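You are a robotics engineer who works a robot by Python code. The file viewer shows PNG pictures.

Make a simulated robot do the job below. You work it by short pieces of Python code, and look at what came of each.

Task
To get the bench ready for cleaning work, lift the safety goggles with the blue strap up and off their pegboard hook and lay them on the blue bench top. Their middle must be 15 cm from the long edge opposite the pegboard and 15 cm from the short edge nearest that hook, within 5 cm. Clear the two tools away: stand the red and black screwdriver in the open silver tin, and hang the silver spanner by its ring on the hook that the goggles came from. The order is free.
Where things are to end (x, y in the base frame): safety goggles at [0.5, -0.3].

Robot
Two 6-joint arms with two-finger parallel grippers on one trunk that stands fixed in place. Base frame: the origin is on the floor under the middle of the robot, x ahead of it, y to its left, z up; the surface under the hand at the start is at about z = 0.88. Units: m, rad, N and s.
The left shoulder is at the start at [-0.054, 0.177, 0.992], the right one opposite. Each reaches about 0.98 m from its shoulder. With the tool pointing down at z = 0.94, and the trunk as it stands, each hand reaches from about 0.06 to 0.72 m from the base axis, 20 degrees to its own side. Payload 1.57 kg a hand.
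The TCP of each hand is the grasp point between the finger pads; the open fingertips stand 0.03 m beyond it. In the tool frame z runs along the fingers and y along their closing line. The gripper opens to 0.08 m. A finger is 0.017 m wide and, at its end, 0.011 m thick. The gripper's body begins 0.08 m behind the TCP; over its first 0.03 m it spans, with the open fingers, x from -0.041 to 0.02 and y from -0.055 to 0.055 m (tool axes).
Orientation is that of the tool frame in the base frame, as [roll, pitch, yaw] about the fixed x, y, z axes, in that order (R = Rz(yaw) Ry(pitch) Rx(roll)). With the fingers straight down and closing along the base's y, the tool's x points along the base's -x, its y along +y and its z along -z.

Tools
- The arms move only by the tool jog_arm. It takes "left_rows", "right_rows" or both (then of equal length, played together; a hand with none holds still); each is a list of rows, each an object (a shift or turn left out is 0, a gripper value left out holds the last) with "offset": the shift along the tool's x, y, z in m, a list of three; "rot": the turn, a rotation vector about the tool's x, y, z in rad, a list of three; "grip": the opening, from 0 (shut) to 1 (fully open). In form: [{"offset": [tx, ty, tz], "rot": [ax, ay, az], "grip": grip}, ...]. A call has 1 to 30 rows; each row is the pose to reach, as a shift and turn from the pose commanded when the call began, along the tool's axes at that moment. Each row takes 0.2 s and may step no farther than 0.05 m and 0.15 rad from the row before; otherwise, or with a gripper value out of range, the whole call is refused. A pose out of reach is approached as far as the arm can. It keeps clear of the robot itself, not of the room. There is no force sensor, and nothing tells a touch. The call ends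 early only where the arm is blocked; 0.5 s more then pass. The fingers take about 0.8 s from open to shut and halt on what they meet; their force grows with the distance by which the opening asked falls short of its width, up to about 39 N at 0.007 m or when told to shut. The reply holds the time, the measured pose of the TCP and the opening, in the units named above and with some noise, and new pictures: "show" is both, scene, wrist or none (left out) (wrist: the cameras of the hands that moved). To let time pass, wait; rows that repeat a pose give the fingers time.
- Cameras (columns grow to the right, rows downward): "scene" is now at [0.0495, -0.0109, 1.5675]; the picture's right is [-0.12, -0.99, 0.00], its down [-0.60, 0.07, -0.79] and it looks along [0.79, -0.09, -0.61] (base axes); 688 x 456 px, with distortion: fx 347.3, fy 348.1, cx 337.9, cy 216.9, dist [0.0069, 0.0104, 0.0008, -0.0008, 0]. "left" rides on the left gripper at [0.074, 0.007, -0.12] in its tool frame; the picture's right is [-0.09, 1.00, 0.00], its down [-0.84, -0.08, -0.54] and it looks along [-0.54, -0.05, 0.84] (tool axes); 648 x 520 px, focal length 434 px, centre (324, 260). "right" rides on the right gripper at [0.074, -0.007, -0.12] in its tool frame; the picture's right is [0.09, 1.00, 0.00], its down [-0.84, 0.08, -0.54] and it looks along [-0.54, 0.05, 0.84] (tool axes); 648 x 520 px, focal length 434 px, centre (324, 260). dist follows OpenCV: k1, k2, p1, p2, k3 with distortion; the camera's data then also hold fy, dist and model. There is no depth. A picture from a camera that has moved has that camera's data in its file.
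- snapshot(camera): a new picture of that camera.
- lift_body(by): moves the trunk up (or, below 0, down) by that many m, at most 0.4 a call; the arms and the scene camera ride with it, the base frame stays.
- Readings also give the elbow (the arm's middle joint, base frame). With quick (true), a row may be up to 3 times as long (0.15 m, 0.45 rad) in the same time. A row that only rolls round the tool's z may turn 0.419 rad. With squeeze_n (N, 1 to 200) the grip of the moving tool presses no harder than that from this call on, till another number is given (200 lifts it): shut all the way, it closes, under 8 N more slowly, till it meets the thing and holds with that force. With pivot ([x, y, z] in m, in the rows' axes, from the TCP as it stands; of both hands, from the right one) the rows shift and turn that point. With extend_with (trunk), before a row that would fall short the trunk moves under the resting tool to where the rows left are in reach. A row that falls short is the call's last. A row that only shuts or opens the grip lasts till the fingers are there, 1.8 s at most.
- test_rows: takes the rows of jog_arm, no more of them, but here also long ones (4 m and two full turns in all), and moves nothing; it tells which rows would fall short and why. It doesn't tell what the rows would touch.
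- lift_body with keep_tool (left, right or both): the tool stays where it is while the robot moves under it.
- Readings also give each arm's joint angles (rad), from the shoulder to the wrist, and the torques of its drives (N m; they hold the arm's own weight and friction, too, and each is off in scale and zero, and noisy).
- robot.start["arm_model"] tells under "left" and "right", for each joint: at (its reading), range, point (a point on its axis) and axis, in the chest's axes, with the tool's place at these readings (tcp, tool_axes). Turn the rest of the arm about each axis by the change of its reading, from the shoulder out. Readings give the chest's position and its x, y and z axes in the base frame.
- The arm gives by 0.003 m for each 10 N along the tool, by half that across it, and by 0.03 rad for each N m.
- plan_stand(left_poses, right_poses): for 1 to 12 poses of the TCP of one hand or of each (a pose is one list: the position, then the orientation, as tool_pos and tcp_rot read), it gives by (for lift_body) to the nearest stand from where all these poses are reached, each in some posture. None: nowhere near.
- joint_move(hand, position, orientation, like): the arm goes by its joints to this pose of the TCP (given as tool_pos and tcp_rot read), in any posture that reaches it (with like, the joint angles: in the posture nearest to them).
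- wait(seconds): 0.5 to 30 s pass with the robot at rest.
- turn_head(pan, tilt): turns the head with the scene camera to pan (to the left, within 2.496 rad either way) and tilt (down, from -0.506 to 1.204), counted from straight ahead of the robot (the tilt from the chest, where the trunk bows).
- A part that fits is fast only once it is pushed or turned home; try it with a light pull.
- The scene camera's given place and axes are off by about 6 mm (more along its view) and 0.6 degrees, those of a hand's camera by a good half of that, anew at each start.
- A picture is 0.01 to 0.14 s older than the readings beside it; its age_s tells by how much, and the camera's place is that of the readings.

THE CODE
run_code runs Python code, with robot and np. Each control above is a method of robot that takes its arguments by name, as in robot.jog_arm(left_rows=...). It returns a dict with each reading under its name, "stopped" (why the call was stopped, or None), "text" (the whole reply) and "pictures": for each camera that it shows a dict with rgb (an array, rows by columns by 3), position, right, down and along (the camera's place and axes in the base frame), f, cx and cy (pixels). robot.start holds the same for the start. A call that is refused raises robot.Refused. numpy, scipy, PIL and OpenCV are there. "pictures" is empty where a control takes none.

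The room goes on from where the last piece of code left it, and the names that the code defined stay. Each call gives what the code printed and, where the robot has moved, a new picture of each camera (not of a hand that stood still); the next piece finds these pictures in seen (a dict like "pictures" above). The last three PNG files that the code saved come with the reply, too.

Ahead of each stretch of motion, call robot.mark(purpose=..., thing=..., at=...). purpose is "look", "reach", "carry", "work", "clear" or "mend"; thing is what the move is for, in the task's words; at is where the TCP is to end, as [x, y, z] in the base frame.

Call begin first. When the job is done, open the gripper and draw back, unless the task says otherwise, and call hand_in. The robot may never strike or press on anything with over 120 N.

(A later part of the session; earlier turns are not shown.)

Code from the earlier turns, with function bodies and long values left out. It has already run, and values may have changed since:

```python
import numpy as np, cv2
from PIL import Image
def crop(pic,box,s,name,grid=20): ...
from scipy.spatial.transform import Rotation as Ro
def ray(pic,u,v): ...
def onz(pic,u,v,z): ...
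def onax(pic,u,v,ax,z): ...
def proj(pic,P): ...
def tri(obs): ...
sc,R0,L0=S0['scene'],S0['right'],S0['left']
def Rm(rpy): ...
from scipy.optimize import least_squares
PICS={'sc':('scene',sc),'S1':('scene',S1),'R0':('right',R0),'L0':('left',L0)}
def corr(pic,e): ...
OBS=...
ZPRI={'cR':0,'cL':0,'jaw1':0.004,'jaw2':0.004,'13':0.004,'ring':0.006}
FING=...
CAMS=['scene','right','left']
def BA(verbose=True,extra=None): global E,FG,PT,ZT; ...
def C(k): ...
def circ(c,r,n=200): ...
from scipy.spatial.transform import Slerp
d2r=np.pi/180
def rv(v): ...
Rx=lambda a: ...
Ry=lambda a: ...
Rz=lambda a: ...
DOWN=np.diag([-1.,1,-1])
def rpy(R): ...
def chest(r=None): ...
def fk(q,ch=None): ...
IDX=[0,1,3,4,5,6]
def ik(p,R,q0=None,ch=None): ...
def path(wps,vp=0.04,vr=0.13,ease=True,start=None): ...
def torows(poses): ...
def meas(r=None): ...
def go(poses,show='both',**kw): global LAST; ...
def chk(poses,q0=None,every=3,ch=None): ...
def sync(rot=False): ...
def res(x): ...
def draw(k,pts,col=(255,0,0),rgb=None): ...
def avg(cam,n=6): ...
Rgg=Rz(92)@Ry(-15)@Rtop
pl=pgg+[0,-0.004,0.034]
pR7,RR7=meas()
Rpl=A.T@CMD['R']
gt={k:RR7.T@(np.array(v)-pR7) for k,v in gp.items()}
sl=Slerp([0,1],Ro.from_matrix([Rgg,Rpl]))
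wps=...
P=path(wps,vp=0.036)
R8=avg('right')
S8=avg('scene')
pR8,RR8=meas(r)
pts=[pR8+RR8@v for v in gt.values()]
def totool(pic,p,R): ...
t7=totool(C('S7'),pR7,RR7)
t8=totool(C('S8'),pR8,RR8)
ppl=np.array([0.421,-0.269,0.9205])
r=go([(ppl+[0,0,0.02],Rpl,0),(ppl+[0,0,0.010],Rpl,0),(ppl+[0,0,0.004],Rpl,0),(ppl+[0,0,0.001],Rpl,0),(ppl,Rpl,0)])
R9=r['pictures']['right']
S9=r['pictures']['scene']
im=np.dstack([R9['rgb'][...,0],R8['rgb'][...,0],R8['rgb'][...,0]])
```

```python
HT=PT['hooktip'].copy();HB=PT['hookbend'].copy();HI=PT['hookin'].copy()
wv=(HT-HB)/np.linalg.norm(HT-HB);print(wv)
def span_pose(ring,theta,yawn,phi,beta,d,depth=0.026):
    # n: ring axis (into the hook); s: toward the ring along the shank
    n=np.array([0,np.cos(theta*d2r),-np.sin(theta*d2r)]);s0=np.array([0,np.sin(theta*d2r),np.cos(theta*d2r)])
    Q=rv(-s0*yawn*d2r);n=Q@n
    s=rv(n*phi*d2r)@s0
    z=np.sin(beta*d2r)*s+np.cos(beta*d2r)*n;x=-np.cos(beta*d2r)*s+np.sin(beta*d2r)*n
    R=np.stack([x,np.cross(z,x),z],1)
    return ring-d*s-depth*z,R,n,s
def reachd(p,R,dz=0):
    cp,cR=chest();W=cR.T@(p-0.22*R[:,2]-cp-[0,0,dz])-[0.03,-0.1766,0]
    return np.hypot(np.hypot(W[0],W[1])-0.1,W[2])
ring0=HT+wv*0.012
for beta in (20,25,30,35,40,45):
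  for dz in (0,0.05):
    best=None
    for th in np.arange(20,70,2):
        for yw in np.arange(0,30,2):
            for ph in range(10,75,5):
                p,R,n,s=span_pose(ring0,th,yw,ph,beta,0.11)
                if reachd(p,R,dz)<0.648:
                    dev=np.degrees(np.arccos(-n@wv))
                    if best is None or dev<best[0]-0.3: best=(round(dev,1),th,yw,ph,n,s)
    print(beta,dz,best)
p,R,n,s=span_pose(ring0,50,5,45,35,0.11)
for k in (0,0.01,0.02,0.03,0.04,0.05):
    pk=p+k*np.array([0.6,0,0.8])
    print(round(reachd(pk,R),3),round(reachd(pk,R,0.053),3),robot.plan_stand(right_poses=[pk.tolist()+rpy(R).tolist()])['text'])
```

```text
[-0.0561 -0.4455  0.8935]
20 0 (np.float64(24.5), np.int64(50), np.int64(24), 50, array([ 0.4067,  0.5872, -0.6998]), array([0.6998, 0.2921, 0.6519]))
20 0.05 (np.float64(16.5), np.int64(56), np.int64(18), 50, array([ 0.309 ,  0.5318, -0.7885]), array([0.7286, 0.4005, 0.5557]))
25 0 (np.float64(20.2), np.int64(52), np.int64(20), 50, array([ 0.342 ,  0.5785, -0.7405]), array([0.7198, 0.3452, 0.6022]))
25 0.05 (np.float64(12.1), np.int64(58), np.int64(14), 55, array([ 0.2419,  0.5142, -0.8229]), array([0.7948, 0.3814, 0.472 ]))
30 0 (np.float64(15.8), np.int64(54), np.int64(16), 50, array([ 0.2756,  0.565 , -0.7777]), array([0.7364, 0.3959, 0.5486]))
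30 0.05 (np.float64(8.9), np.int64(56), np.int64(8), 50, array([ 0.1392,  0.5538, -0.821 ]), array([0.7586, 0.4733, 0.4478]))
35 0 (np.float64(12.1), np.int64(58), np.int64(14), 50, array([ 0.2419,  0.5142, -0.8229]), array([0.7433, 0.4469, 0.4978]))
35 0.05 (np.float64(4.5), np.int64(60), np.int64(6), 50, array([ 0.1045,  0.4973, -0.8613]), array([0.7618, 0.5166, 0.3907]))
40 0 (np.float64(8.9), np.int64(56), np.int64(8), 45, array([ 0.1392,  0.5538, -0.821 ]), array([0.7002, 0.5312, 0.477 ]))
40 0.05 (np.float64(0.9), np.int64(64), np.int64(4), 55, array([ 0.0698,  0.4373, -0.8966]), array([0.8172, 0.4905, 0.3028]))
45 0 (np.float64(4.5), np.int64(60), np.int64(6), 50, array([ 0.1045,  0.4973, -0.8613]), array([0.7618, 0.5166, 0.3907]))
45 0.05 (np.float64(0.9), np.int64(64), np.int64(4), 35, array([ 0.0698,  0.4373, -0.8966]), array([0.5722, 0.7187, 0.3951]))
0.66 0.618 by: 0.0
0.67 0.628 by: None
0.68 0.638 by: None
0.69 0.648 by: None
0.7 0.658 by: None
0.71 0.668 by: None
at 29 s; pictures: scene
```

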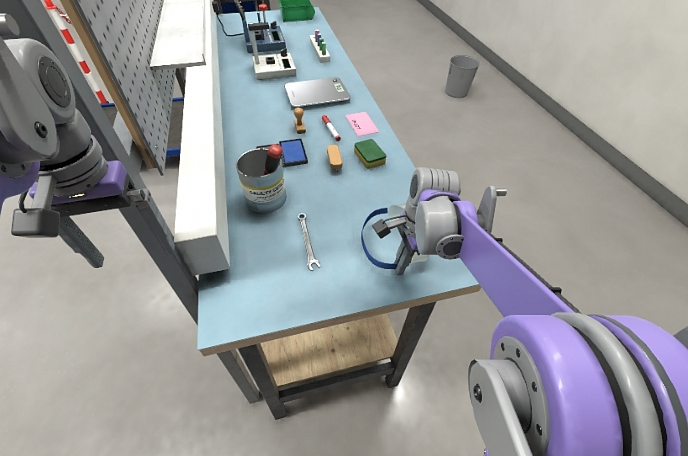

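```python
beta=35;dg=0.112
sh=(HI-HB)/np.linalg.norm(HI-HB)
keys=[(HT+wv*0.012-np.array([0.74,0.45,0.5])*0.03,56,13,48),(HT+wv*0.012,56,13,48),(HT-wv*0.004,54,12,45),(HB+wv*0.007,44,9,38),(HB+[0,0.002,0.001],32,6,30),(HB+sh*0.012,20,3,22),(HB+sh*0.035,8,0,8)]
q=[0,0.6,0,0.9,1,1.2,0]
for k in keys:
    p,R,n,s=span_pose(*k,beta,dg);q,e=ik(p,R,q);print(p,np.round(q[IDX],2),round(e,4),round(reachd(p,R),3),'cam',p+R@[0.074,0,-0.12])
Rs=Ry(-beta)@DOWN
ps=np.array([0.5136,-0.084,0.9075]);print(ik(ps,Rs))
sl=Slerp([0,1],Ro.from_matrix([Rpl,Rs]))
wps=[(ppl+[0,0.003,0.055],Rpl,0.45),(np.array([0.44,-0.19,1.005]),sl(0.5).as_matrix(),0.5),(ps-Rs[:,2]*0.05,Rs,0.5)]
P=path(wps,start=(ppl,Rpl,0.4));print(len(P));chk(P,every=1)
print(robot.test_rows(right_rows=torows(P))['text'][:300])
```

```text
[ 0.5106 -0.0265  1.4195] [ 0.02  0.09  0.79  1.2   0.89 -1.13] 0.0 0.62 cam [ 0.4043 -0.1166  1.3982]
[ 0.5328 -0.013   1.4345] [-0.02  0.24  0.67  1.19  0.85 -1.11] 0.0 0.645 cam [ 0.4265 -0.1031  1.4132]
[ 0.5381 -0.0096  1.4171] [-0.01  0.2   0.78  1.24  0.91 -1.16] 0.0 0.633 cam [ 0.437  -0.1046  1.3921]
[ 0.5504 -0.0074  1.394 ] [ 0.04  0.2   0.98  1.43  1.09 -1.26] 0.0 0.61 cam [ 0.4629 -0.109   1.3503]
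[0.5659 0.0029 1.3691] [ 0.05  0.25  1.2   1.63  1.25 -1.34] 0.0 0.588 cam [ 0.4957 -0.0978  1.2999]
[0.5826 0.0256 1.3488] [ 0.01  0.36  1.36  1.84  1.35 -1.42] 0.0 0.579 cam [ 0.5312 -0.0655  1.2542]
[0.6133 0.0679 1.3302] [-0.08  0.62  1.42  2.05  1.48 -1.62] 0.0 0.608 cam [ 0.5953 -0.0053  1.2111]
(array([-0.2154,  0.2122,  0.    ,  2.1697, -0.1973,  0.8393,  0.291 ]), np.float64(6.769751746687869e-13))
16
0 [ 0.421  -0.2684  0.9434] [0.26 0.18 1.9  0.16 1.47 1.32] 0.0 wrist [ 0.4209 -0.2954  1.1617]
1 [ 0.4213 -0.2632  0.9812] [0.25 0.13 1.79 0.15 1.46 1.31] 0.0 wrist [ 0.4205 -0.2891  1.1997]
2 [ 0.4236 -0.2513  0.9918] [0.21 0.1  1.76 0.11 1.41 1.24] 0.0 wrist [ 0.4159 -0.2681  1.211 ]
3 [ 0.426  -0.2411  0.9966] [0.17 0.07 1.75 0.08 1.37 1.16] 0.0 wrist [ 0.4107 -0.25    1.2159]
4 [ 0.4286 -0.2309  0.9999] [0.13 0.04 1.74 0.04 1.32 1.09] 0.0 wrist [ 0.4045 -0.2326  1.2186]
5 [ 0.4314 -0.2203  1.0023] [0.09 0.02 1.74 0.01 1.27 1.02] 0.0 wrist [ 0.3977 -0.2158  1.2197]
6 [ 0.4345 -0.2091  1.0039] [ 0.06 -0.01  1.75 -0.03  1.23  0.94] 0.0 wrist [ 0.3905 -0.1995  1.2193]
7 [ 0.4379 -0.1969  1.0049] [ 0.02 -0.03  1.76 -0.06  1.18  0.87] 0.0 wrist [ 0.3831 -0.1835  1.2175]
8 [ 0.4422 -0.1829  1.0046] [-0.02 -0.05  1.77 -0.09  1.13  0.81] 0.0 wrist [ 0.376  -0.1669  1.2138]
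9 [ 0.4476 -0.1679  1.0012] [-0.07 -0.05  1.8  -0.13  1.08  0.74] 0.0 wrist [ 0.37   -0.1507  1.2064]
10 [ 0.4537 -0.1524  0.9951] [-0.11 -0.05  1.83 -0.15  1.03  0.67] 0.0 wrist [ 0.3652 -0.1357  1.1957]
11 [ 0.4606 -0.1365  0.9865] [-0.14 -0.04  1.88 -0.18  0.98  0.6 ] 0.0 wrist [ 0.3616 -0.1217  1.1824]
12 [ 0.4679 -0.1202  0.9761] [-0.17 -0.02  1.93 -0.2   0.94  0.51] 0.0 wrist [ 0.3593 -0.1088  1.1671]
13 [ 0.4756 -0.1037  0.9641] [-0.2   0.01  1.99 -0.21  0.89  0.43] 0.0 wrist [ 0.3583 -0.0969  1.1502]
14 [ 0.4817 -0.0907  0.9539] [-0.22  0.04  2.04 -0.21  0.86  0.35] 0.0 wrist [ 0.3584 -0.0882  1.136 ]
15 [ 0.4849 -0.084   0.9485] [-0.23  0.06  2.06 -0.21  0.84  0.31] 0.0 wrist [ 0.3587 -0.084   1.1287]
every row is in reach
at 29 s; pictures: scene
```

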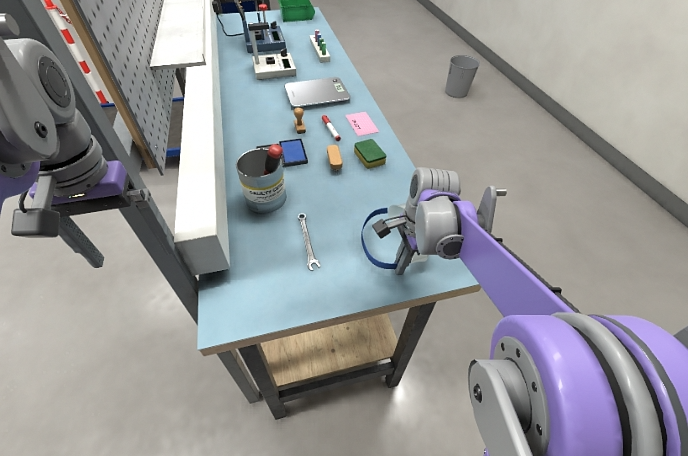

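```python
robot.mark(purpose="clear",thing="safety goggles",at=(ppl+[0,0.003,0.055]).tolist())
r=go([(ppl,Rpl,0.35),(ppl+[0,0.001,0.018],Rpl,0.35),(ppl+[0,0.003,0.05],Rpl,0.35)],show='none')
robot.mark(purpose="reach",thing="silver spanner",at=ps.tolist())
wps=[(np.array([0.44,-0.19,1.0]),sl(0.5).as_matrix(),0.42),(ps-Rs[:,2]*0.04,Rs,0.45)]
r=go(path(wps,ease=True))
R10=avg('right');S10=avg('scene');PICS['R10']=('right',R10);PICS['S10']=('scene',S10);pR10,RR10=meas()
crop(R10,(240,0,420,360),3,'a.png',10)
crop(S10,(340,170,480,300),6,'b.png',10)
```

```text
stopped None t 30.4 pos [ 0.4182 -0.2653  0.9718] err mm [-2.8  0.7  1.3] rot err [-0.0007  0.0022 -0.0009] w 0.0283
 q [0.258, 0.138, 0.0, 1.817, 0.155, 1.466, 1.319] tau [0.35, -14.6, 0.39, -10.61, 0.16, 0.11, -0.01] chest [-0.0838, -0.0004, 0.9965]
stopped None t 33.9 pos [ 0.4906 -0.0853  0.9402] err mm [-0.1 -1.3 -0.1] rot err [-0.0021 -0.0021 -0.0021] w 0.0356
 q [-0.23, 0.091, 0.0, 2.089, -0.216, 0.841, 0.316] tau [-0.19, -12.24, 0.54, -9.51, -0.09, -0.32, 0.01] chest [-0.0838, -0.0004, 0.9966]
at 34 s; pictures: scene, right, a.png, b.png
```

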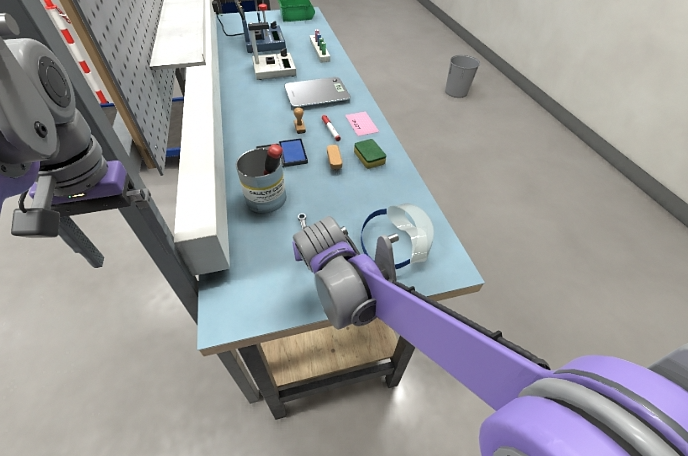

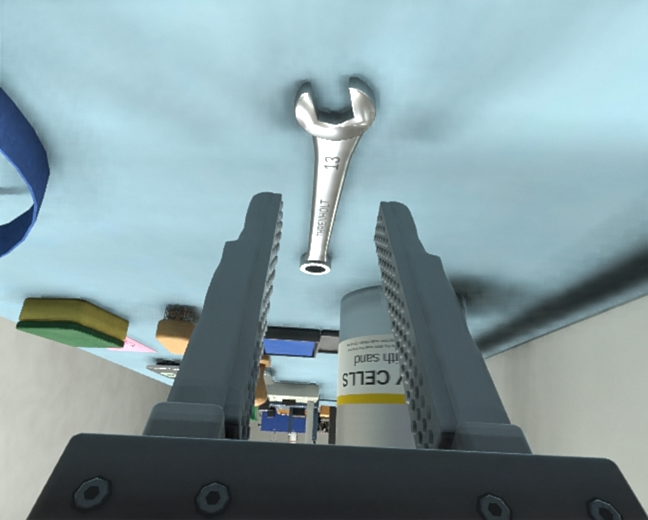

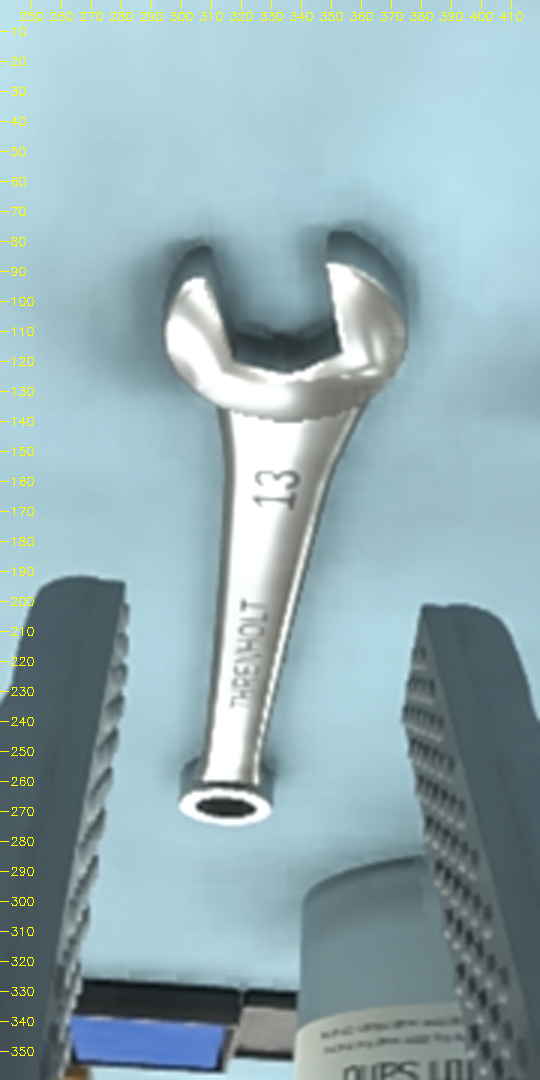

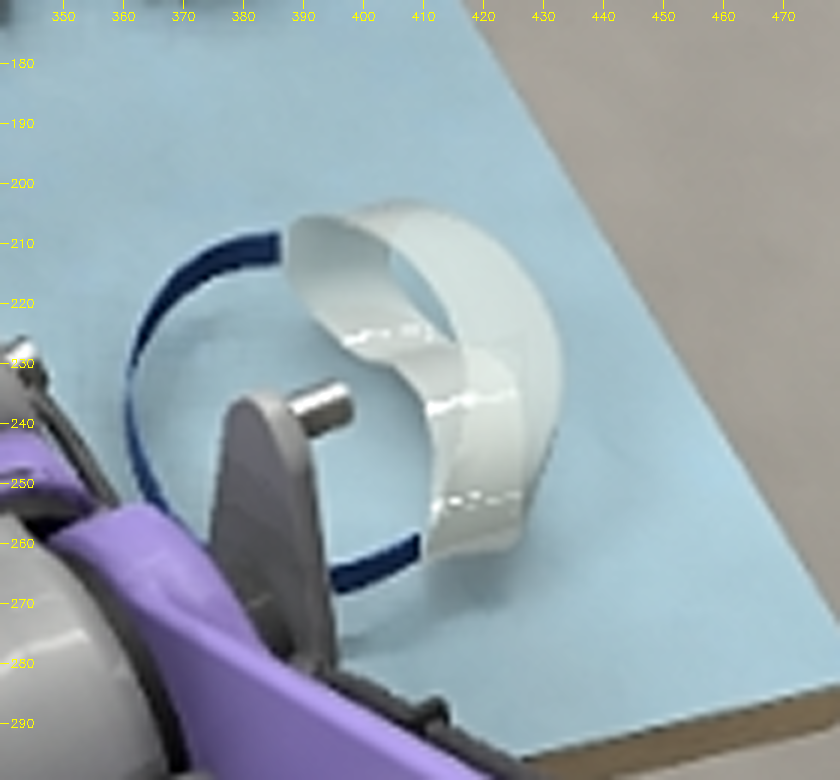

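```python
crop(R10,(290,235,345,285),16,'a.png',5)
crop(R0,(365,290,400,322),24,'b.png',5)
crop(S8,(290,205,330,278),12,'c.png',5)
OBS['13'].append(('R10',331.7,162.7));OBS['ring'].append(('R10',314.8,268))
OBS['hookroot']+= [('R6',529.5,66),('R7',507,147)]
OBS['hookbend']+= [('R7',603,215)]
OBS['hookin']+= [('R6',524,113.5),('R7',501.5,191.5)]
ZPRI['ring']=0.008
BA()
```

```text
cost 48.00539772050484 zt 0.8830149126152645 0.0012015061820761727 [0.0258 0.0082]
scene [-0.0001 -0.0046 -0.0066  0.0033  0.0092 -0.013 ]
right [-0.0026 -0.0009 -0.0012  0.0024  0.0045  0.0065]
left [ 0.0025  0.0009 -0.0009  0.0027  0.0036  0.0025]
hole [ 0.533  -0.166   0.9138] [0.0011 0.0004 0.0014] [[0.4, 0.0], [-0.1, -0.2], [0.2, -0.4], [0.0, 0.3]]
sdtip [ 0.7222 -0.1563  0.8862] [0.0033 0.0008 0.0023] [[-0.3, 0.3], [-0.2, 0.0], [0.0, 0.1]]
ring [ 0.6306 -0.0851  0.8916] [0.0017 0.0006 0.0011] [[0.3, 0.4], [-0.0, 0.6], [0.2, 0.3], [0.1, -0.2]]
jaw1 [ 0.4733 -0.0957  0.887 ] [0.0007 0.0006 0.0012] [[-0.1, -0.3], [1.1, 0.1], [-0.2, -0.1], [-0.2, -0.1]]
jaw2 [ 0.4696 -0.0806  0.8867] [0.0007 0.0007 0.0012] [[0.8, 0.0], [0.2, 0.3], [0.1, 0.2], [0.0, -0.1]]
13 [ 0.5128 -0.0845  0.8885] [0.0007 0.0004 0.001 ] [[-0.9, -0.2], [0.3, -0.2], [0.6, 0.1], [-1.7, 1.5], [1.7, 0.2], [-0.1, -1.8]]
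cR [ 0.3506 -0.4471  0.8823] [0.0012 0.0017 0.002 ] [[-0.3, -2.0], [-0.0, -0.5]]
cL [0.3486 0.1686 0.8824] [0.001  0.0009 0.0019] [[-0.3, -0.7], [-0.1, -0.3]]
trunkTR [0.4997 0.0969 1.0289] [0.0029 0.0013 0.004 ] [[-0.0, 0.3], [-0.1, 0.5]]
trunkTL [0.511  0.1721 1.0125] [0.0045 0.0008 0.0062] [[-0.0, 0.2], [-0.1, 0.3]]
padR [ 0.8542 -0.1363  0.8925] [0.0037 0.001  0.002 ] [[0.2, -0.8], [-0.0, 0.4], [0.5, 0.8], [0.3, -0.2]]
hookroot [0.6338 0.1551 1.4691] [0.0009 0.0016 0.0006] [[0.1, -0.8], [-0.3, -0.1], [1.4, 0.3], [-2.2, -1.1], [0.6, 1.5]]
hooktip [0.6323 0.0639 1.4717] [0.0009 0.0016 0.0006] [[0.2, 0.2], [-0.3, 0.2], [0.1, -0.2]]
strapN [0.5558 0.0875 1.3728] [0.0007 0.0014 0.0008] [[0.3, 0.5], [-0.1, 0.5], [0.2, -0.4]]
strapF [0.7131 0.1017 1.3708] [0.0014 0.0017 0.001 ] [[0.3, -0.3], [-0.4, 0.3], [0.0, -0.0]]
hookbend [0.6329 0.0739 1.4541] [0.0011 0.0016 0.0006] [[-0.3, -0.3], [-1.1, -0.3], [-1.1, -1.4], [0.4, 0.8]]
hookin [0.6342 0.1519 1.4493] [0.0009 0.0015 0.0006] [[0.2, 0.2], [-0.1, -0.3], [1.9, 0.3], [-2.9, -0.6], [0.7, 0.4]]
at 34 s; pictures: a.png, b.png, c.png
```

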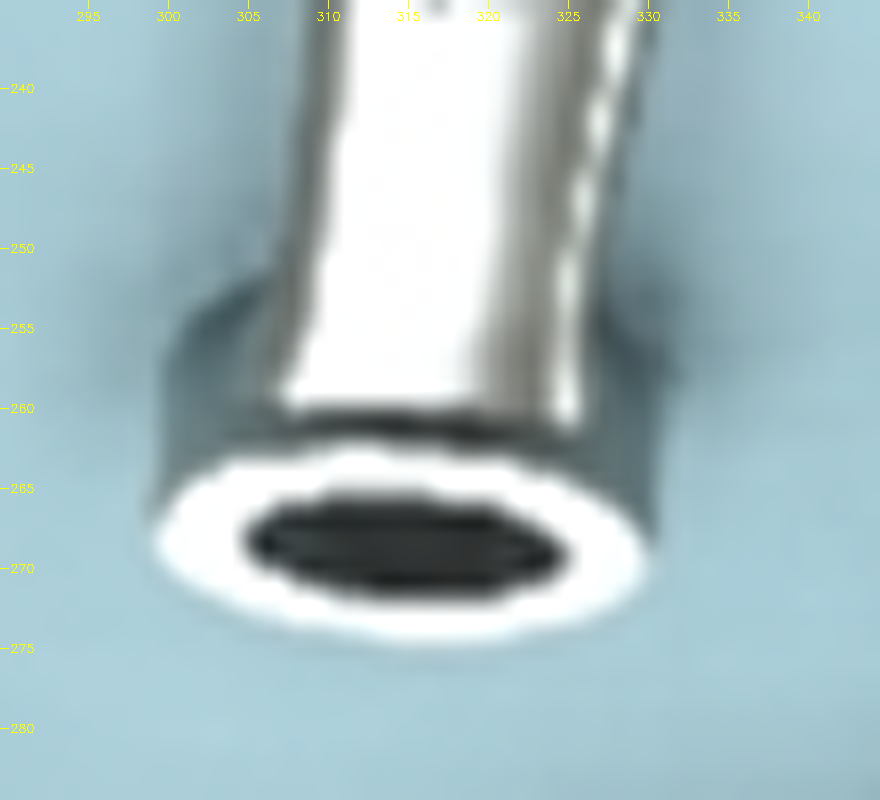

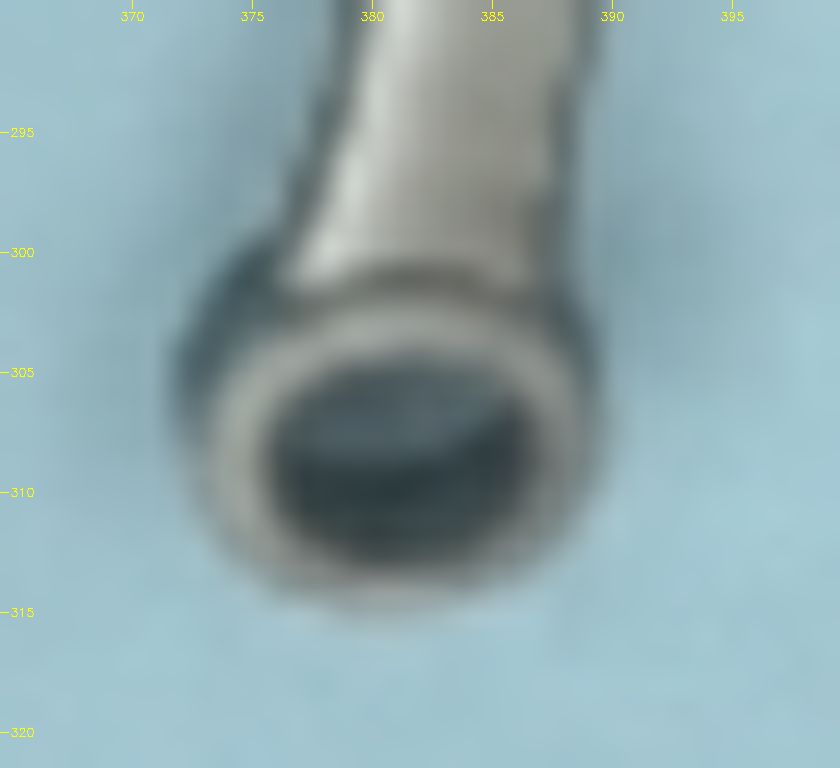

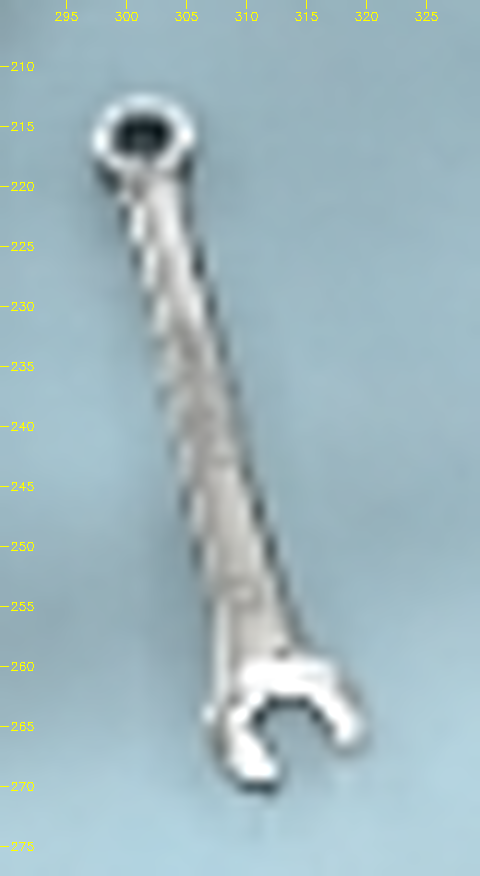

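```python
c=C('R10')
for n,(u,v,z) in dict(t13=(331.7,162.7,0.8875),l=(314,185,0.885),r=(342.5,185,0.885),ring=(314.8,268.5,0.8905)).items():
    Pw=onz(c,u,v,z);print(n,Pw,RR10.T@(Pw-pR10))
ps=np.array([0.511,-0.0845,0.909])
robot.mark(purpose="reach",thing="silver spanner",at=ps.tolist())
zt=Rs[:,2]
r=go([(ps-zt*0.026,Rs,0.42),(ps-zt*0.014+[0.002,0,0],Rs,0.38),(ps+[0,0,0.005],Rs,0.34),(ps+[0,0,0.0015],Rs,0.32),(ps,Rs,0.32)])
R11=avg('right');PICS['R11']=('right',R11);pR11,RR11=meas()
crop(R11,(240,90,420,340),4,'a.png',10)
```

```text
t13 [ 0.5155 -0.0843  0.8875] [0.0099 0.0012 0.0574]
l [ 0.5384 -0.0909  0.885 ] [-0.0073 -0.0053  0.0726]
r [ 0.5363 -0.0773  0.885 ] [-0.0056  0.0082  0.0714]
ring [ 0.6346 -0.0851  0.8905] [-0.0892  0.0006  0.1235]
stopped None t 35.6 pos [ 0.5109 -0.0846  0.9085] err mm [-0.1 -0.1 -0.5] rot err [-0.0029 -0.0061 -0.0037] w 0.026
 q [-0.218, 0.201, 0.0, 2.169, -0.208, 0.836, 0.302] tau [-0.66, -13.65, 0.34, -8.6, 0.11, -0.06, -0.04] chest [-0.084, -0.0002, 0.9965]
at 36 s; pictures: scene, right, a.png
```

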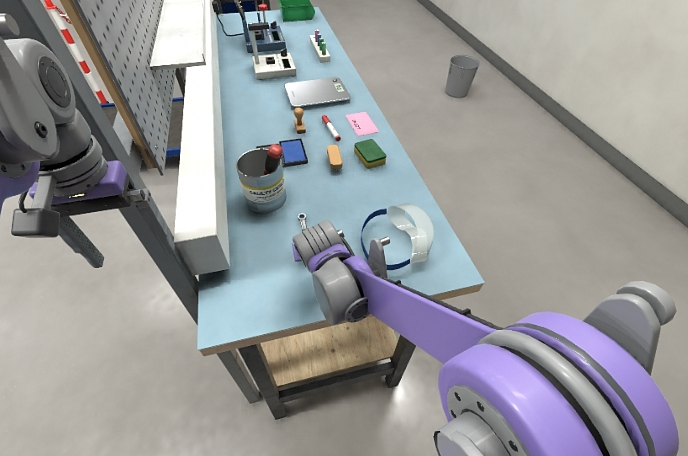

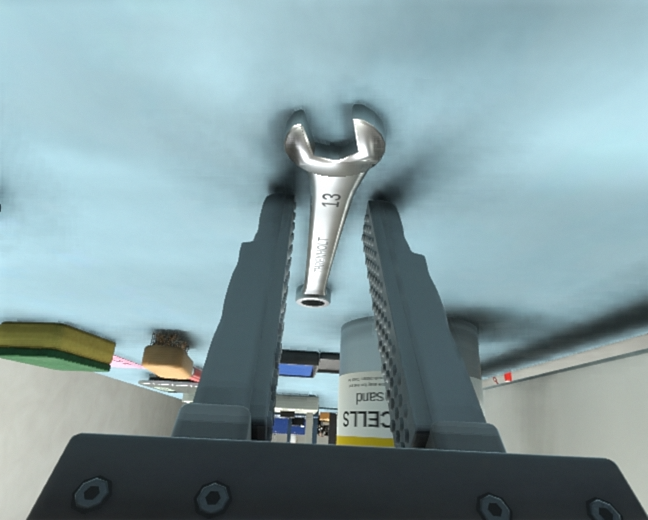

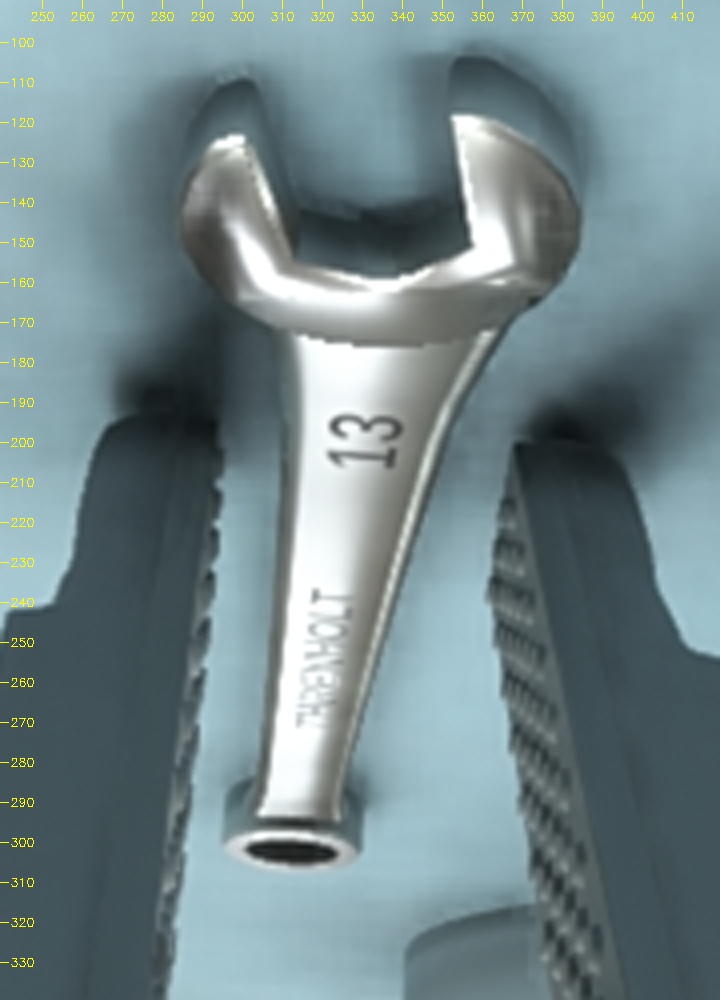

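```python
r=go([(ps,Rs,0)])
R12=avg('right');PICS['R12']=('right',R12);pR12,RR12=meas()
crop(R12,(240,90,420,340),4,'a.png',10)
```

```text
stopped None t 36.2 pos [ 0.5107 -0.0845  0.9086] err mm [-0.3  0.  -0.4] rot err [ 0.0013  0.0009 -0.0027] w 0.0138
 q [-0.216, 0.201, 0.0, 2.168, -0.201, 0.84, 0.298] tau [-0.5, -13.05, 0.34, -9.11, -0.21, -0.13, 0.05] chest [-0.0841, -0.0004, 0.9965]
at 36 s; pictures: scene, right, a.png
```

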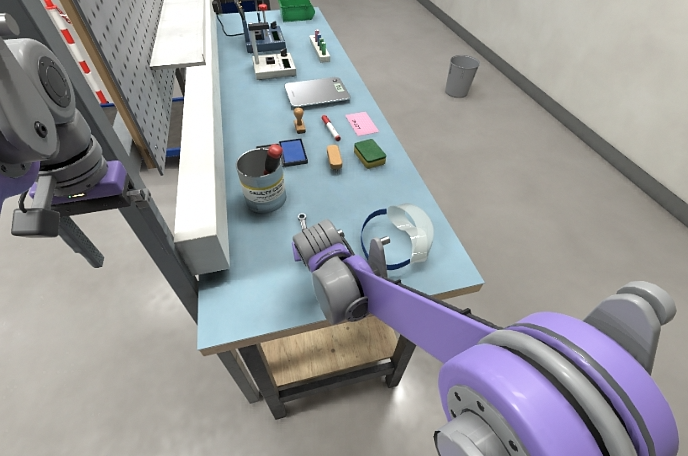

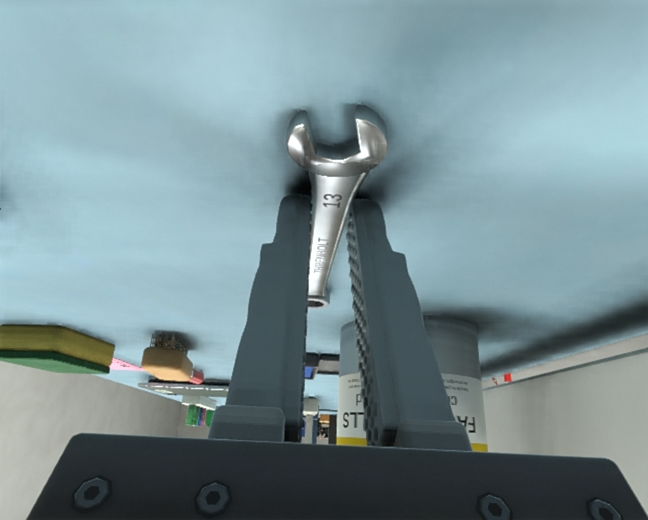

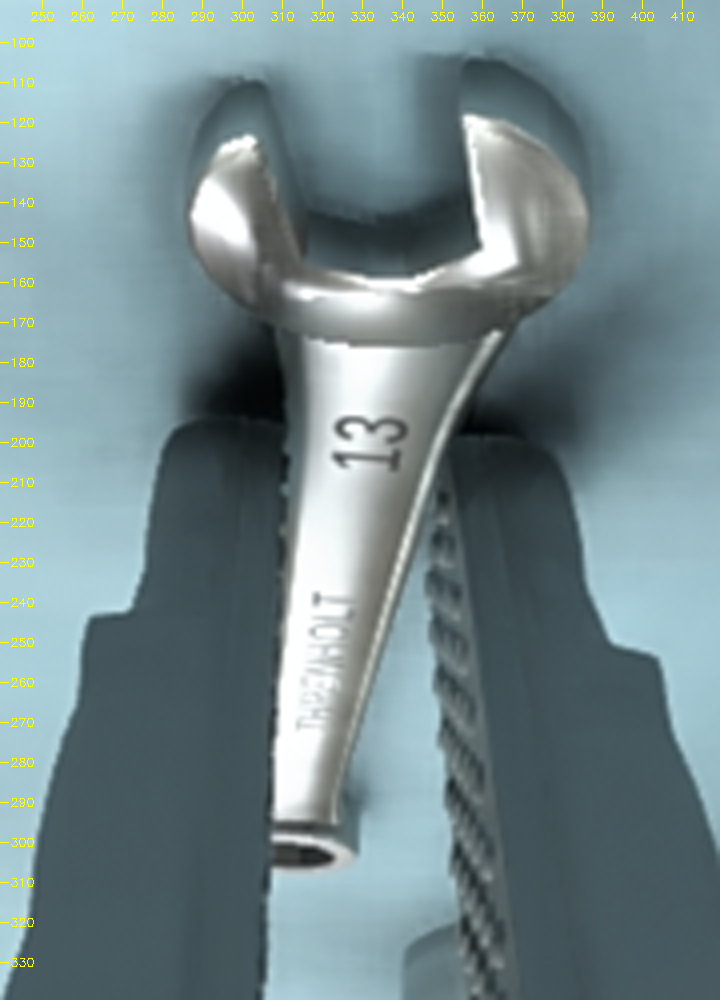

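```python
pA,RA,nA,sA=span_pose(HT+wv*0.012-np.array([0.74,0.45,0.5])*0.025,56,13,48,beta,dg)
robot.mark(purpose="carry",thing="silver spanner",at=[0.61,0.065,1.33])
r=go(path([(ps+[-0.005,0,0.06],Rs,0)],vp=0.022))
R13=avg('right');PICS['R13']=('right',R13);pR13,RR13=meas()
im=np.dstack([R13['rgb'][...,0],R12['rgb'][...,0],R12['rgb'][...,0]])
crop(im,(240,90,420,340),4,'a.png',10)
crop(R13,(295,280,345,320),16,'b.png',5)
```

```text
stopped None t 37.7 pos [ 0.5062 -0.0854  0.9675] err mm [ 0.2 -0.9 -1.5] rot err [-0.0005  0.0029 -0.0039] w 0.0138
 q [-0.222, 0.08, 0.0, 1.981, -0.206, 0.841, 0.304] tau [-0.55, -12.65, 0.33, -10.57, -0.19, -0.53, 0.08] chest [-0.0838, -0.0004, 0.9965]
at 38 s; pictures: scene, right, a.png, b.png
```

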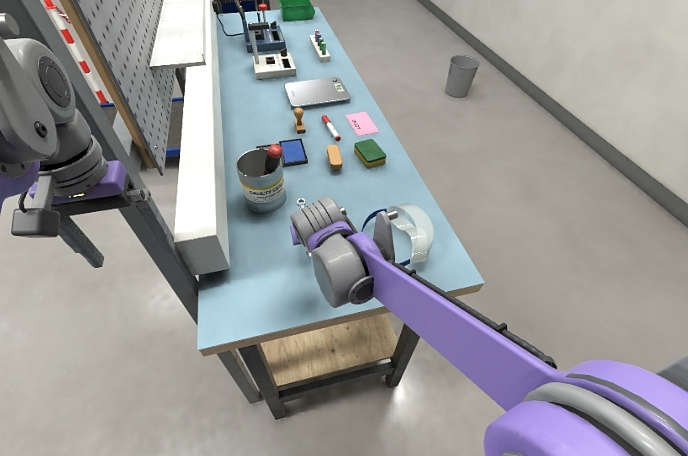

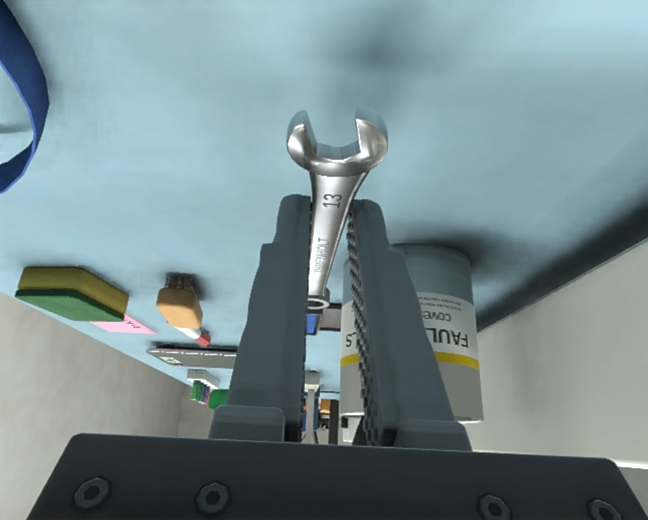

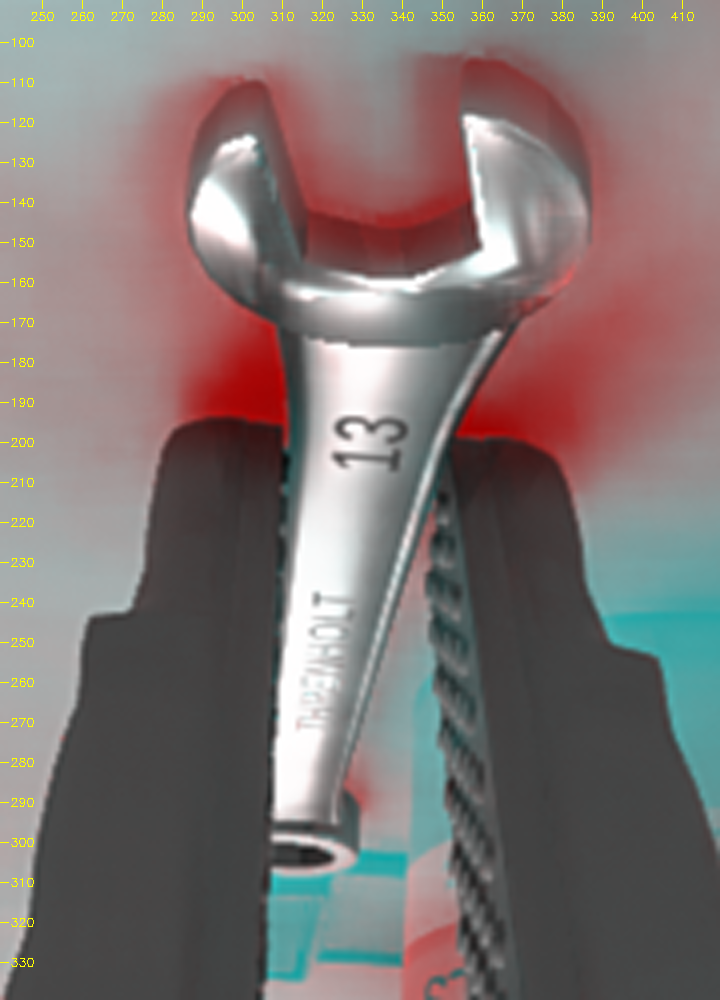

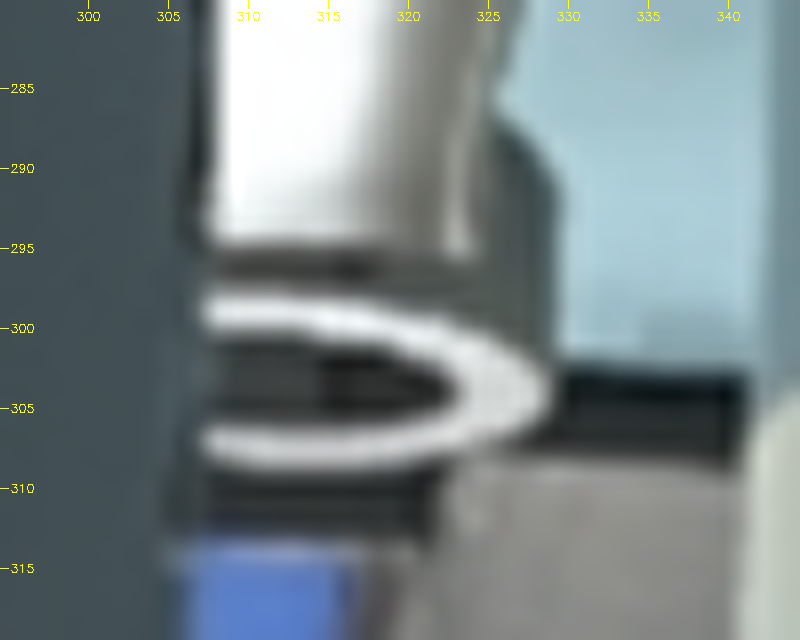

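```python
S13=avg('scene');PICS['S13']=('scene',S13)
crop(S13,(290,190,320,220),24,'a.png',5)
OBS['ring']=[('sc',335.3,291.2),('R0',380.8,308.3),('S1',405.6,429.3),('R10',314.8,268.5),('R11',312.5,302),('S8',301.4,215.6)]
OBS['13'].append(('R11',331,199.5));OBS['13'].append(('S8',309.6,254))
TOBS={}   # points fixed in the tool: name: [(pic,u,v,p,R)]
def BA2(sp=0.0005,sr=0.002,verbose=True):
    global E,PT,ZT,EP,TP
    names=list(OBS);tn=list(TOBS)
    used=sorted({p for n in names for p,_,_ in OBS[n]}|{o[0] for n in tn for o in TOBS[n]})
    x0=np.concatenate([E[c] for c in CAMS]+[[0.88,0.029,0.0085]]+[PT[n] if n in PT else tri([(C(p),u,v) for p,u,v in OBS[n]])[0] for n in names]+[TP[n] for n in tn]+[np.zeros(6*len(used))])
    k1=21+3*len(names);k2=k1+3*len(tn)
    def fast(pic,P):
        d=P-pic['position'];z=d@pic['along'];x=d@pic['right']/z;y=d@pic['down']/z
        if pic.get('dist') is not None:
            a,b,p1,p2,_=pic['dist'];r2=x*x+y*y;f=1+a*r2+b*r2*r2
            x,y=x*f+2*p1*x*y+p2*(r2+2*x*x),y*f+p1*(r2+2*y*y)+2*p2*x*y
        return np.array([pic['f']*x+pic['cx'],pic.get('fy',pic['f'])*y+pic['cy']])
    def res(x):
        e={c:x[6*i:6*i+6] for i,c in enumerate(CAMS)};zt,fz,fx=x[18:21]
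        P={n:x[21+3*i:24+3*i] for i,n in enumerate(names)};T={n:x[k1+3*i:k1+3*i+3] for i,n in enumerate(tn)}
        ep={k:x[k2+6*i:k2+6*i+6] for i,k in enumerate(used)}
        cp={k:corr(PICS[k][1],e[PICS[k][0]]+ep[k]) for k in used}
        r=[e['scene']/[.004,.004,.007,.007,.007,.007],e['right']/([.0025]*3+[.004]*3),e['left']/([.0025]*3+[.004]*3),[(zt-0.880)/0.0007,(fz-0.029)/0.001,(fx-0.0085)/0.0005]]
        for k in used: r.append(ep[k]/([sp]*3+[sr]*3)*(2.5 if PICS[k][0]=='scene' else 1))
        for n in names:
            for p,u,v in OBS[n]: r.append((fast(cp[p],P[n])-[u,v])/(1.5 if n[0]=='c' else 0.6))
            if n in ZPRI: r.append([(P[n][2]-zt-ZPRI[n])/0.001])
        for n in tn:
            for p,u,v,pp_,R_ in TOBS[n]:
                cc=cp[p] if PICS[p][0]=='scene' else corr(PICS[p][1],e['right'])
                r.append((fast(cc,pp_+R_@T[n])-[u,v])/0.6)
        for k,(p,R,uv) in FING.items():
            cc=corr(PICS[k][1],e[PICS[k][0]])
            for P_,o in zip([p+R@np.array([xx,y,fz]) for y in(-0.04,0.04) for xx in (fx,-fx)],uv): r.append((fast(cc,P_)-o)/1.2)
        return np.concatenate(r)
    s=least_squares(res,x0,loss='soft_l1',f_scale=2,x_scale=0.01,max_nfev=25)
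    x=s.x;E={c:x[6*i:6*i+6] for i,c in enumerate(CAMS)};ZT=x[18]
    PT={n:x[21+3*i:24+3*i] for i,n in enumerate(names)};TP={n:x[k1+3*i:k1+3*i+3] for i,n in enumerate(tn)}
    EP={k:x[k2+6*i:k2+6*i+6] for i,k in enumerate(used)}
    sd=np.sqrt(np.diag(np.linalg.inv(s.jac.T@s.jac)))
    print('cost',s.cost,'zt',ZT,x[19:21])
    for c in CAMS: print(c,E[c])
    for i,n in enumerate(names):
        if n[:4] in('hook','ring','13'): print(n,PT[n],sd[21+3*i:24+3*i],[np.round(proj(C(p),PT[n])[0]-[u,v],1).tolist() for p,u,v in OBS[n]])
    for i,n in enumerate(tn): print(n,TP[n],sd[k1+3*i:k1+3*i+3],[np.round(proj(C(p),pp_+R_@TP[n])[0]-[u,v],1).tolist() for p,u,v,pp_,R_ in TOBS[n]])
TP={}
BA2()
print(RR12.T@(PT['ring']-pR12),RR11.T@(PT['ring']-pR11),proj(C('S13'),pR13+RR13@RR12.T@(PT['ring']-pR12)),proj(C('R13'),pR13+RR13@RR12.T@(PT['ring']-pR12)))
```

```text
cost 39.747996316632594 zt 0.880769247507202 [0.027  0.0082]
scene [-0.0007 -0.0038 -0.0065  0.004   0.0106 -0.0129]
right [-0.0023 -0.002   0.0005  0.0004  0.0023  0.0052]
left [ 0.0024 -0.0001  0.0001  0.0001  0.0041  0.0022]
ring [ 0.6337 -0.0852  0.8891] [0.0013 0.0006 0.0009] [[-0.0, 0.0], [-0.3, 0.5], [-0.1, -0.3], [0.4, -1.6], [0.5, -0.9], [0.3, 0.6]]
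13 [ 0.5141 -0.0844  0.8867] [0.0008 0.0005 0.0007] [[-0.3, 0.1], [0.8, -0.3], [0.3, 0.0], [-1.6, 1.9], [1.3, 1.0], [0.4, -2.8], [0.9, -1.3], [0.8, -0.1]]
hookroot [0.6327 0.1548 1.4689] [0.001  0.0016 0.0006] [[0.0, -0.8], [-0.3, -0.0], [1.4, 0.2], [-1.9, -1.2], [0.6, 2.4]]
hooktip [0.6318 0.0639 1.4718] [0.001  0.0015 0.0006] [[0.1, -0.0], [-0.4, 0.1], [1.1, -0.4]]
hookbend [0.6322 0.0737 1.454 ] [0.0012 0.0015 0.0006] [[-0.3, -0.4], [-1.1, -0.3], [-0.5, -1.1], [2.3, 3.7]]
hookin [0.633  0.1512 1.4493] [0.001  0.0016 0.0006] [[0.4, 0.1], [0.0, -0.3], [2.1, 0.2], [-2.3, -0.6], [0.9, 1.4]]
[-0.0897 -0.0004  0.0865] [-0.089  -0.0001  0.0869] [[300.9426 201.3647]] [[309.5611 304.2828]]
at 38 s; pictures: a.png
```

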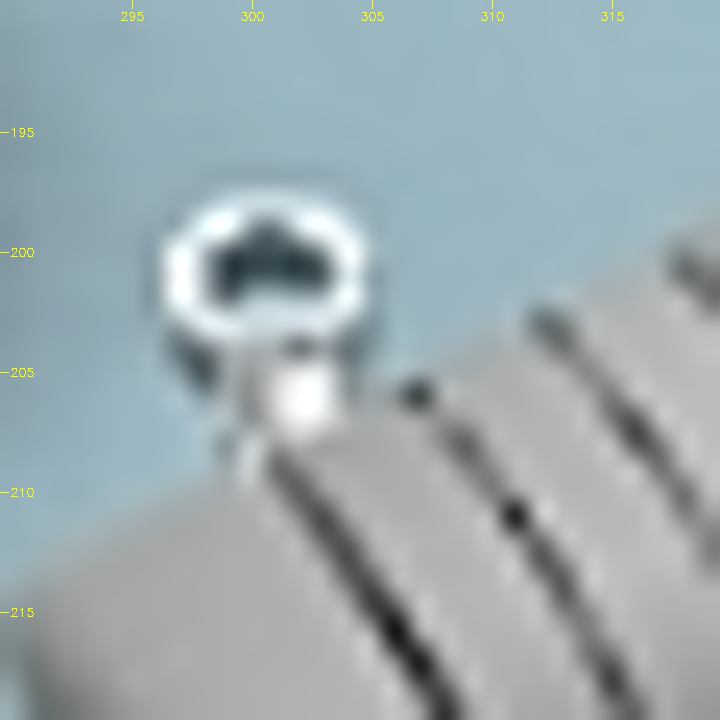

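```python
HT=PT['hooktip'].copy();HB=PT['hookbend'].copy();HI=PT['hookin'].copy()
wv=np.array([0,-0.465,0.885]);wv/=np.linalg.norm(wv);sh=(HI-HB)/np.linalg.norm(HI-HB)
n_t=np.array([np.sin(beta*d2r),0,np.cos(beta*d2r)]);s_t=np.array([-np.cos(beta*d2r),0,np.sin(beta*d2r)])
ring_t=np.array([-0.0895,0.0008,0.0868])+0.004*n_t
def rp(ring,th,yw,ph):
    _,R,n,s=span_pose(ring,th,yw,ph,beta,dg)
    return ring-R@ring_t,R,0.0
p,R,_=rp(HT+wv*0.012,56,11,47);print(reachd(p,R),R@n_t,R@s_t,np.degrees(np.arccos(-(R@n_t)@wv)))
sA=R@s_t
ringA=HT+wv*0.014-sA*0.006
pA,RA,_=rp(ringA,56,11,47)
sl=Slerp([0,1],Ro.from_matrix([Rs,RA]))
wps=[(np.array([0.49,-0.085,1.12]),sl(0.2).as_matrix(),0),(np.array([0.48,-0.07,1.33]),sl(0.75).as_matrix(),0),(pA-sA*0.03+[0,0,0.006],RA,0),(pA,RA,0)]
P=path(wps,vp=0.036);print(len(P));chk(P)
for p,R,g in P: print(p+R@ring_t,round(reachd(p,R),3))
print(robot.test_rows(right_rows=torows(P))['text'][:300])
```

```text
0.6595065611346163 [ 0.1908  0.5489 -0.8138] [0.7179 0.4874 0.4971] 12.647958708951947
16
0 [ 0.5035 -0.0847  0.9881] [-0.22  0.04  1.92 -0.19  0.83  0.28] 0.0 wrist [ 0.3761 -0.0876  1.1675]
3 [ 0.4923 -0.085   1.0906] [-0.18 -0.12  1.62 -0.01  0.75  0.09] 0.0 wrist [ 0.3568 -0.1113  1.2619]
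6 [ 0.4852 -0.0829  1.1933] [-0.09 -0.19  1.34  0.35  0.7  -0.29] 0.0 wrist [ 0.3423 -0.1465  1.3481]
9 [ 0.4804 -0.0742  1.2957] [ 0.03 -0.16  1.11  0.84  0.79 -0.8 ] 0.0 wrist [ 0.3383 -0.1861  1.421 ]
12 [ 0.4929 -0.0532  1.395 ] [ 0.08  0.01  0.86  1.14  0.94 -1.09] 0.0 wrist [ 0.363  -0.2045  1.488 ]
15 [ 0.5351 -0.0192  1.4391] [ 0.01  0.34  0.56  1.19  0.91 -1.11] 0.0 wrist [ 0.4101 -0.1796  1.5231]
[ 0.6268 -0.0823  0.9652] 0.389
[ 0.6228 -0.079   1.0013] 0.399
[ 0.6191 -0.0749  1.0379] 0.411
[ 0.6158 -0.0702  1.0749] 0.425
[ 0.6128 -0.0651  1.1123] 0.442
[ 0.6097 -0.0582  1.1512] 0.458
[ 0.606  -0.0496  1.1905] 0.475
[ 0.6017 -0.0399  1.2308] 0.493
[ 0.5968 -0.0294  1.2722] 0.512
[ 0.5917 -0.0191  1.3129] 0.531
[ 0.5869 -0.009   1.354 ] 0.553
[0.5859 0.0028 1.3937] 0.576
[0.5898 0.0173 1.4319] 0.601
[0.6    0.0338 1.4646] 0.628
[0.6163 0.0473 1.4779] 0.647
[0.6275 0.0544 1.4812] 0.656
every row is in reach
at 38 s; pictures: scene
```

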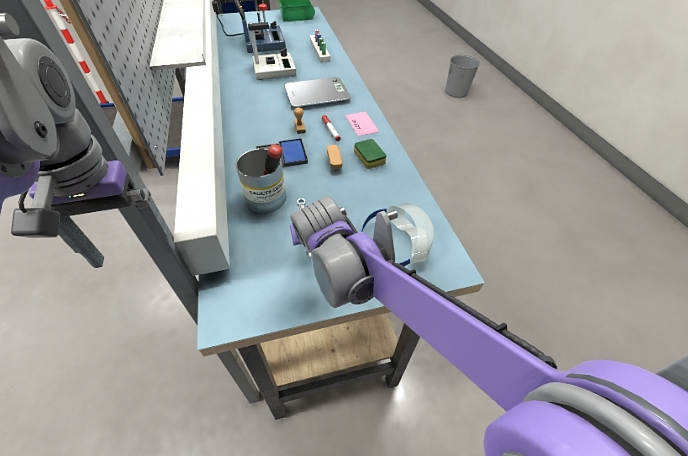

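```python
best=[]
for th in range(44,62):
    for yw in range(6,22):
        for ph in range(35,62,3):
            p,R,_=rp(HT+wv*0.010,th,yw,ph)
            if reachd(p,R)<0.648: best.append((round(np.degrees(np.arccos(-(R@n_t)@wv)),1),th,yw,ph,round(reachd(p,R),4)))
best.sort();print(best[:6])
_,TH,YW,PH,_=best[0]
p,R,_=rp(HT,TH,YW,PH);sA=R@s_t
ringA=HT+wv*0.014-sA*0.006
pA,RA,_=rp(ringA,TH,YW,PH)
sl=Slerp([0,1],Ro.from_matrix([Rs,RA]))
wps=[(np.array([0.49,-0.085,1.12]),sl(0.2).as_matrix(),0),(np.array([0.48,-0.07,1.33]),sl(0.75).as_matrix(),0),(pA-sA*0.03+[0,0,0.008],RA,0),(pA,RA,0)]
P=path(wps,vp=0.032)
t=robot.test_rows(right_rows=torows(P))['text'];print(t[:200])
assert t.startswith('every')
robot.turn_head(pan=0.119,tilt=0.36)
r=go(P)
R14=avg('right');S14=avg('scene',10);PICS['R14']=('right',R14);PICS['S14']=('scene',S14);pR14,RR14=meas()
print('ring',pR14+RR14@ring_t,ringA)
print(proj(C('S14'),np.array([pR14+RR14@(ring_t-0.004*n_t),HT,HB])),proj(C('R14'),np.array([pR14+RR14@(ring_t-0.004*n_t),HT,HB,HI,PT['hookroot']])))
crop(S14,(320,145,390,205),14,'a.png',5)
crop(R14,(220,150,460,390),4,'b.png',10)
```

```text
[(np.float64(14.3), 52, 10, 50, np.float64(0.6478)), (np.float64(14.3), 52, 10, 53, np.float64(0.6477)), (np.float64(14.4), 53, 11, 47, np.float64(0.6479)), (np.float64(14.4), 53, 11, 50, np.float64(0.6469)), (np.float64(14.4), 53, 11, 53, np.float64(0.6467)), (np.float64(14.4), 53, 11, 56, np.float64(0.6473))]
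every row is in reach
stopped None t 43.0 pos [ 0.5314 -0.0126  1.4365] err mm [ 0.6 -0.2 -1.2] rot err [ 0.0012 -0.0022 -0.0037] w 0.0138
 q [-0.003, 0.237, 0.0, 0.681, 1.23, 0.899, -1.049] tau [-0.12, -14.96, 0.27, -9.0, 0.89, -0.06, 0.0] chest [-0.0839, -0.0004, 0.9965]
ring [0.628  0.0542 1.4803] [0.6273 0.0548 1.4812]
[[351.3164 163.7725]
 [344.2387 169.72  ]
 [338.3483 179.6604]] [[312.991  305.9406]
 [315.7316 280.8031]
 [317.1718 248.7235]
 [384.6936 208.1388]
 [394.9131 231.3552]]
at 43 s; pictures: scene, right, a.png, b.png
```

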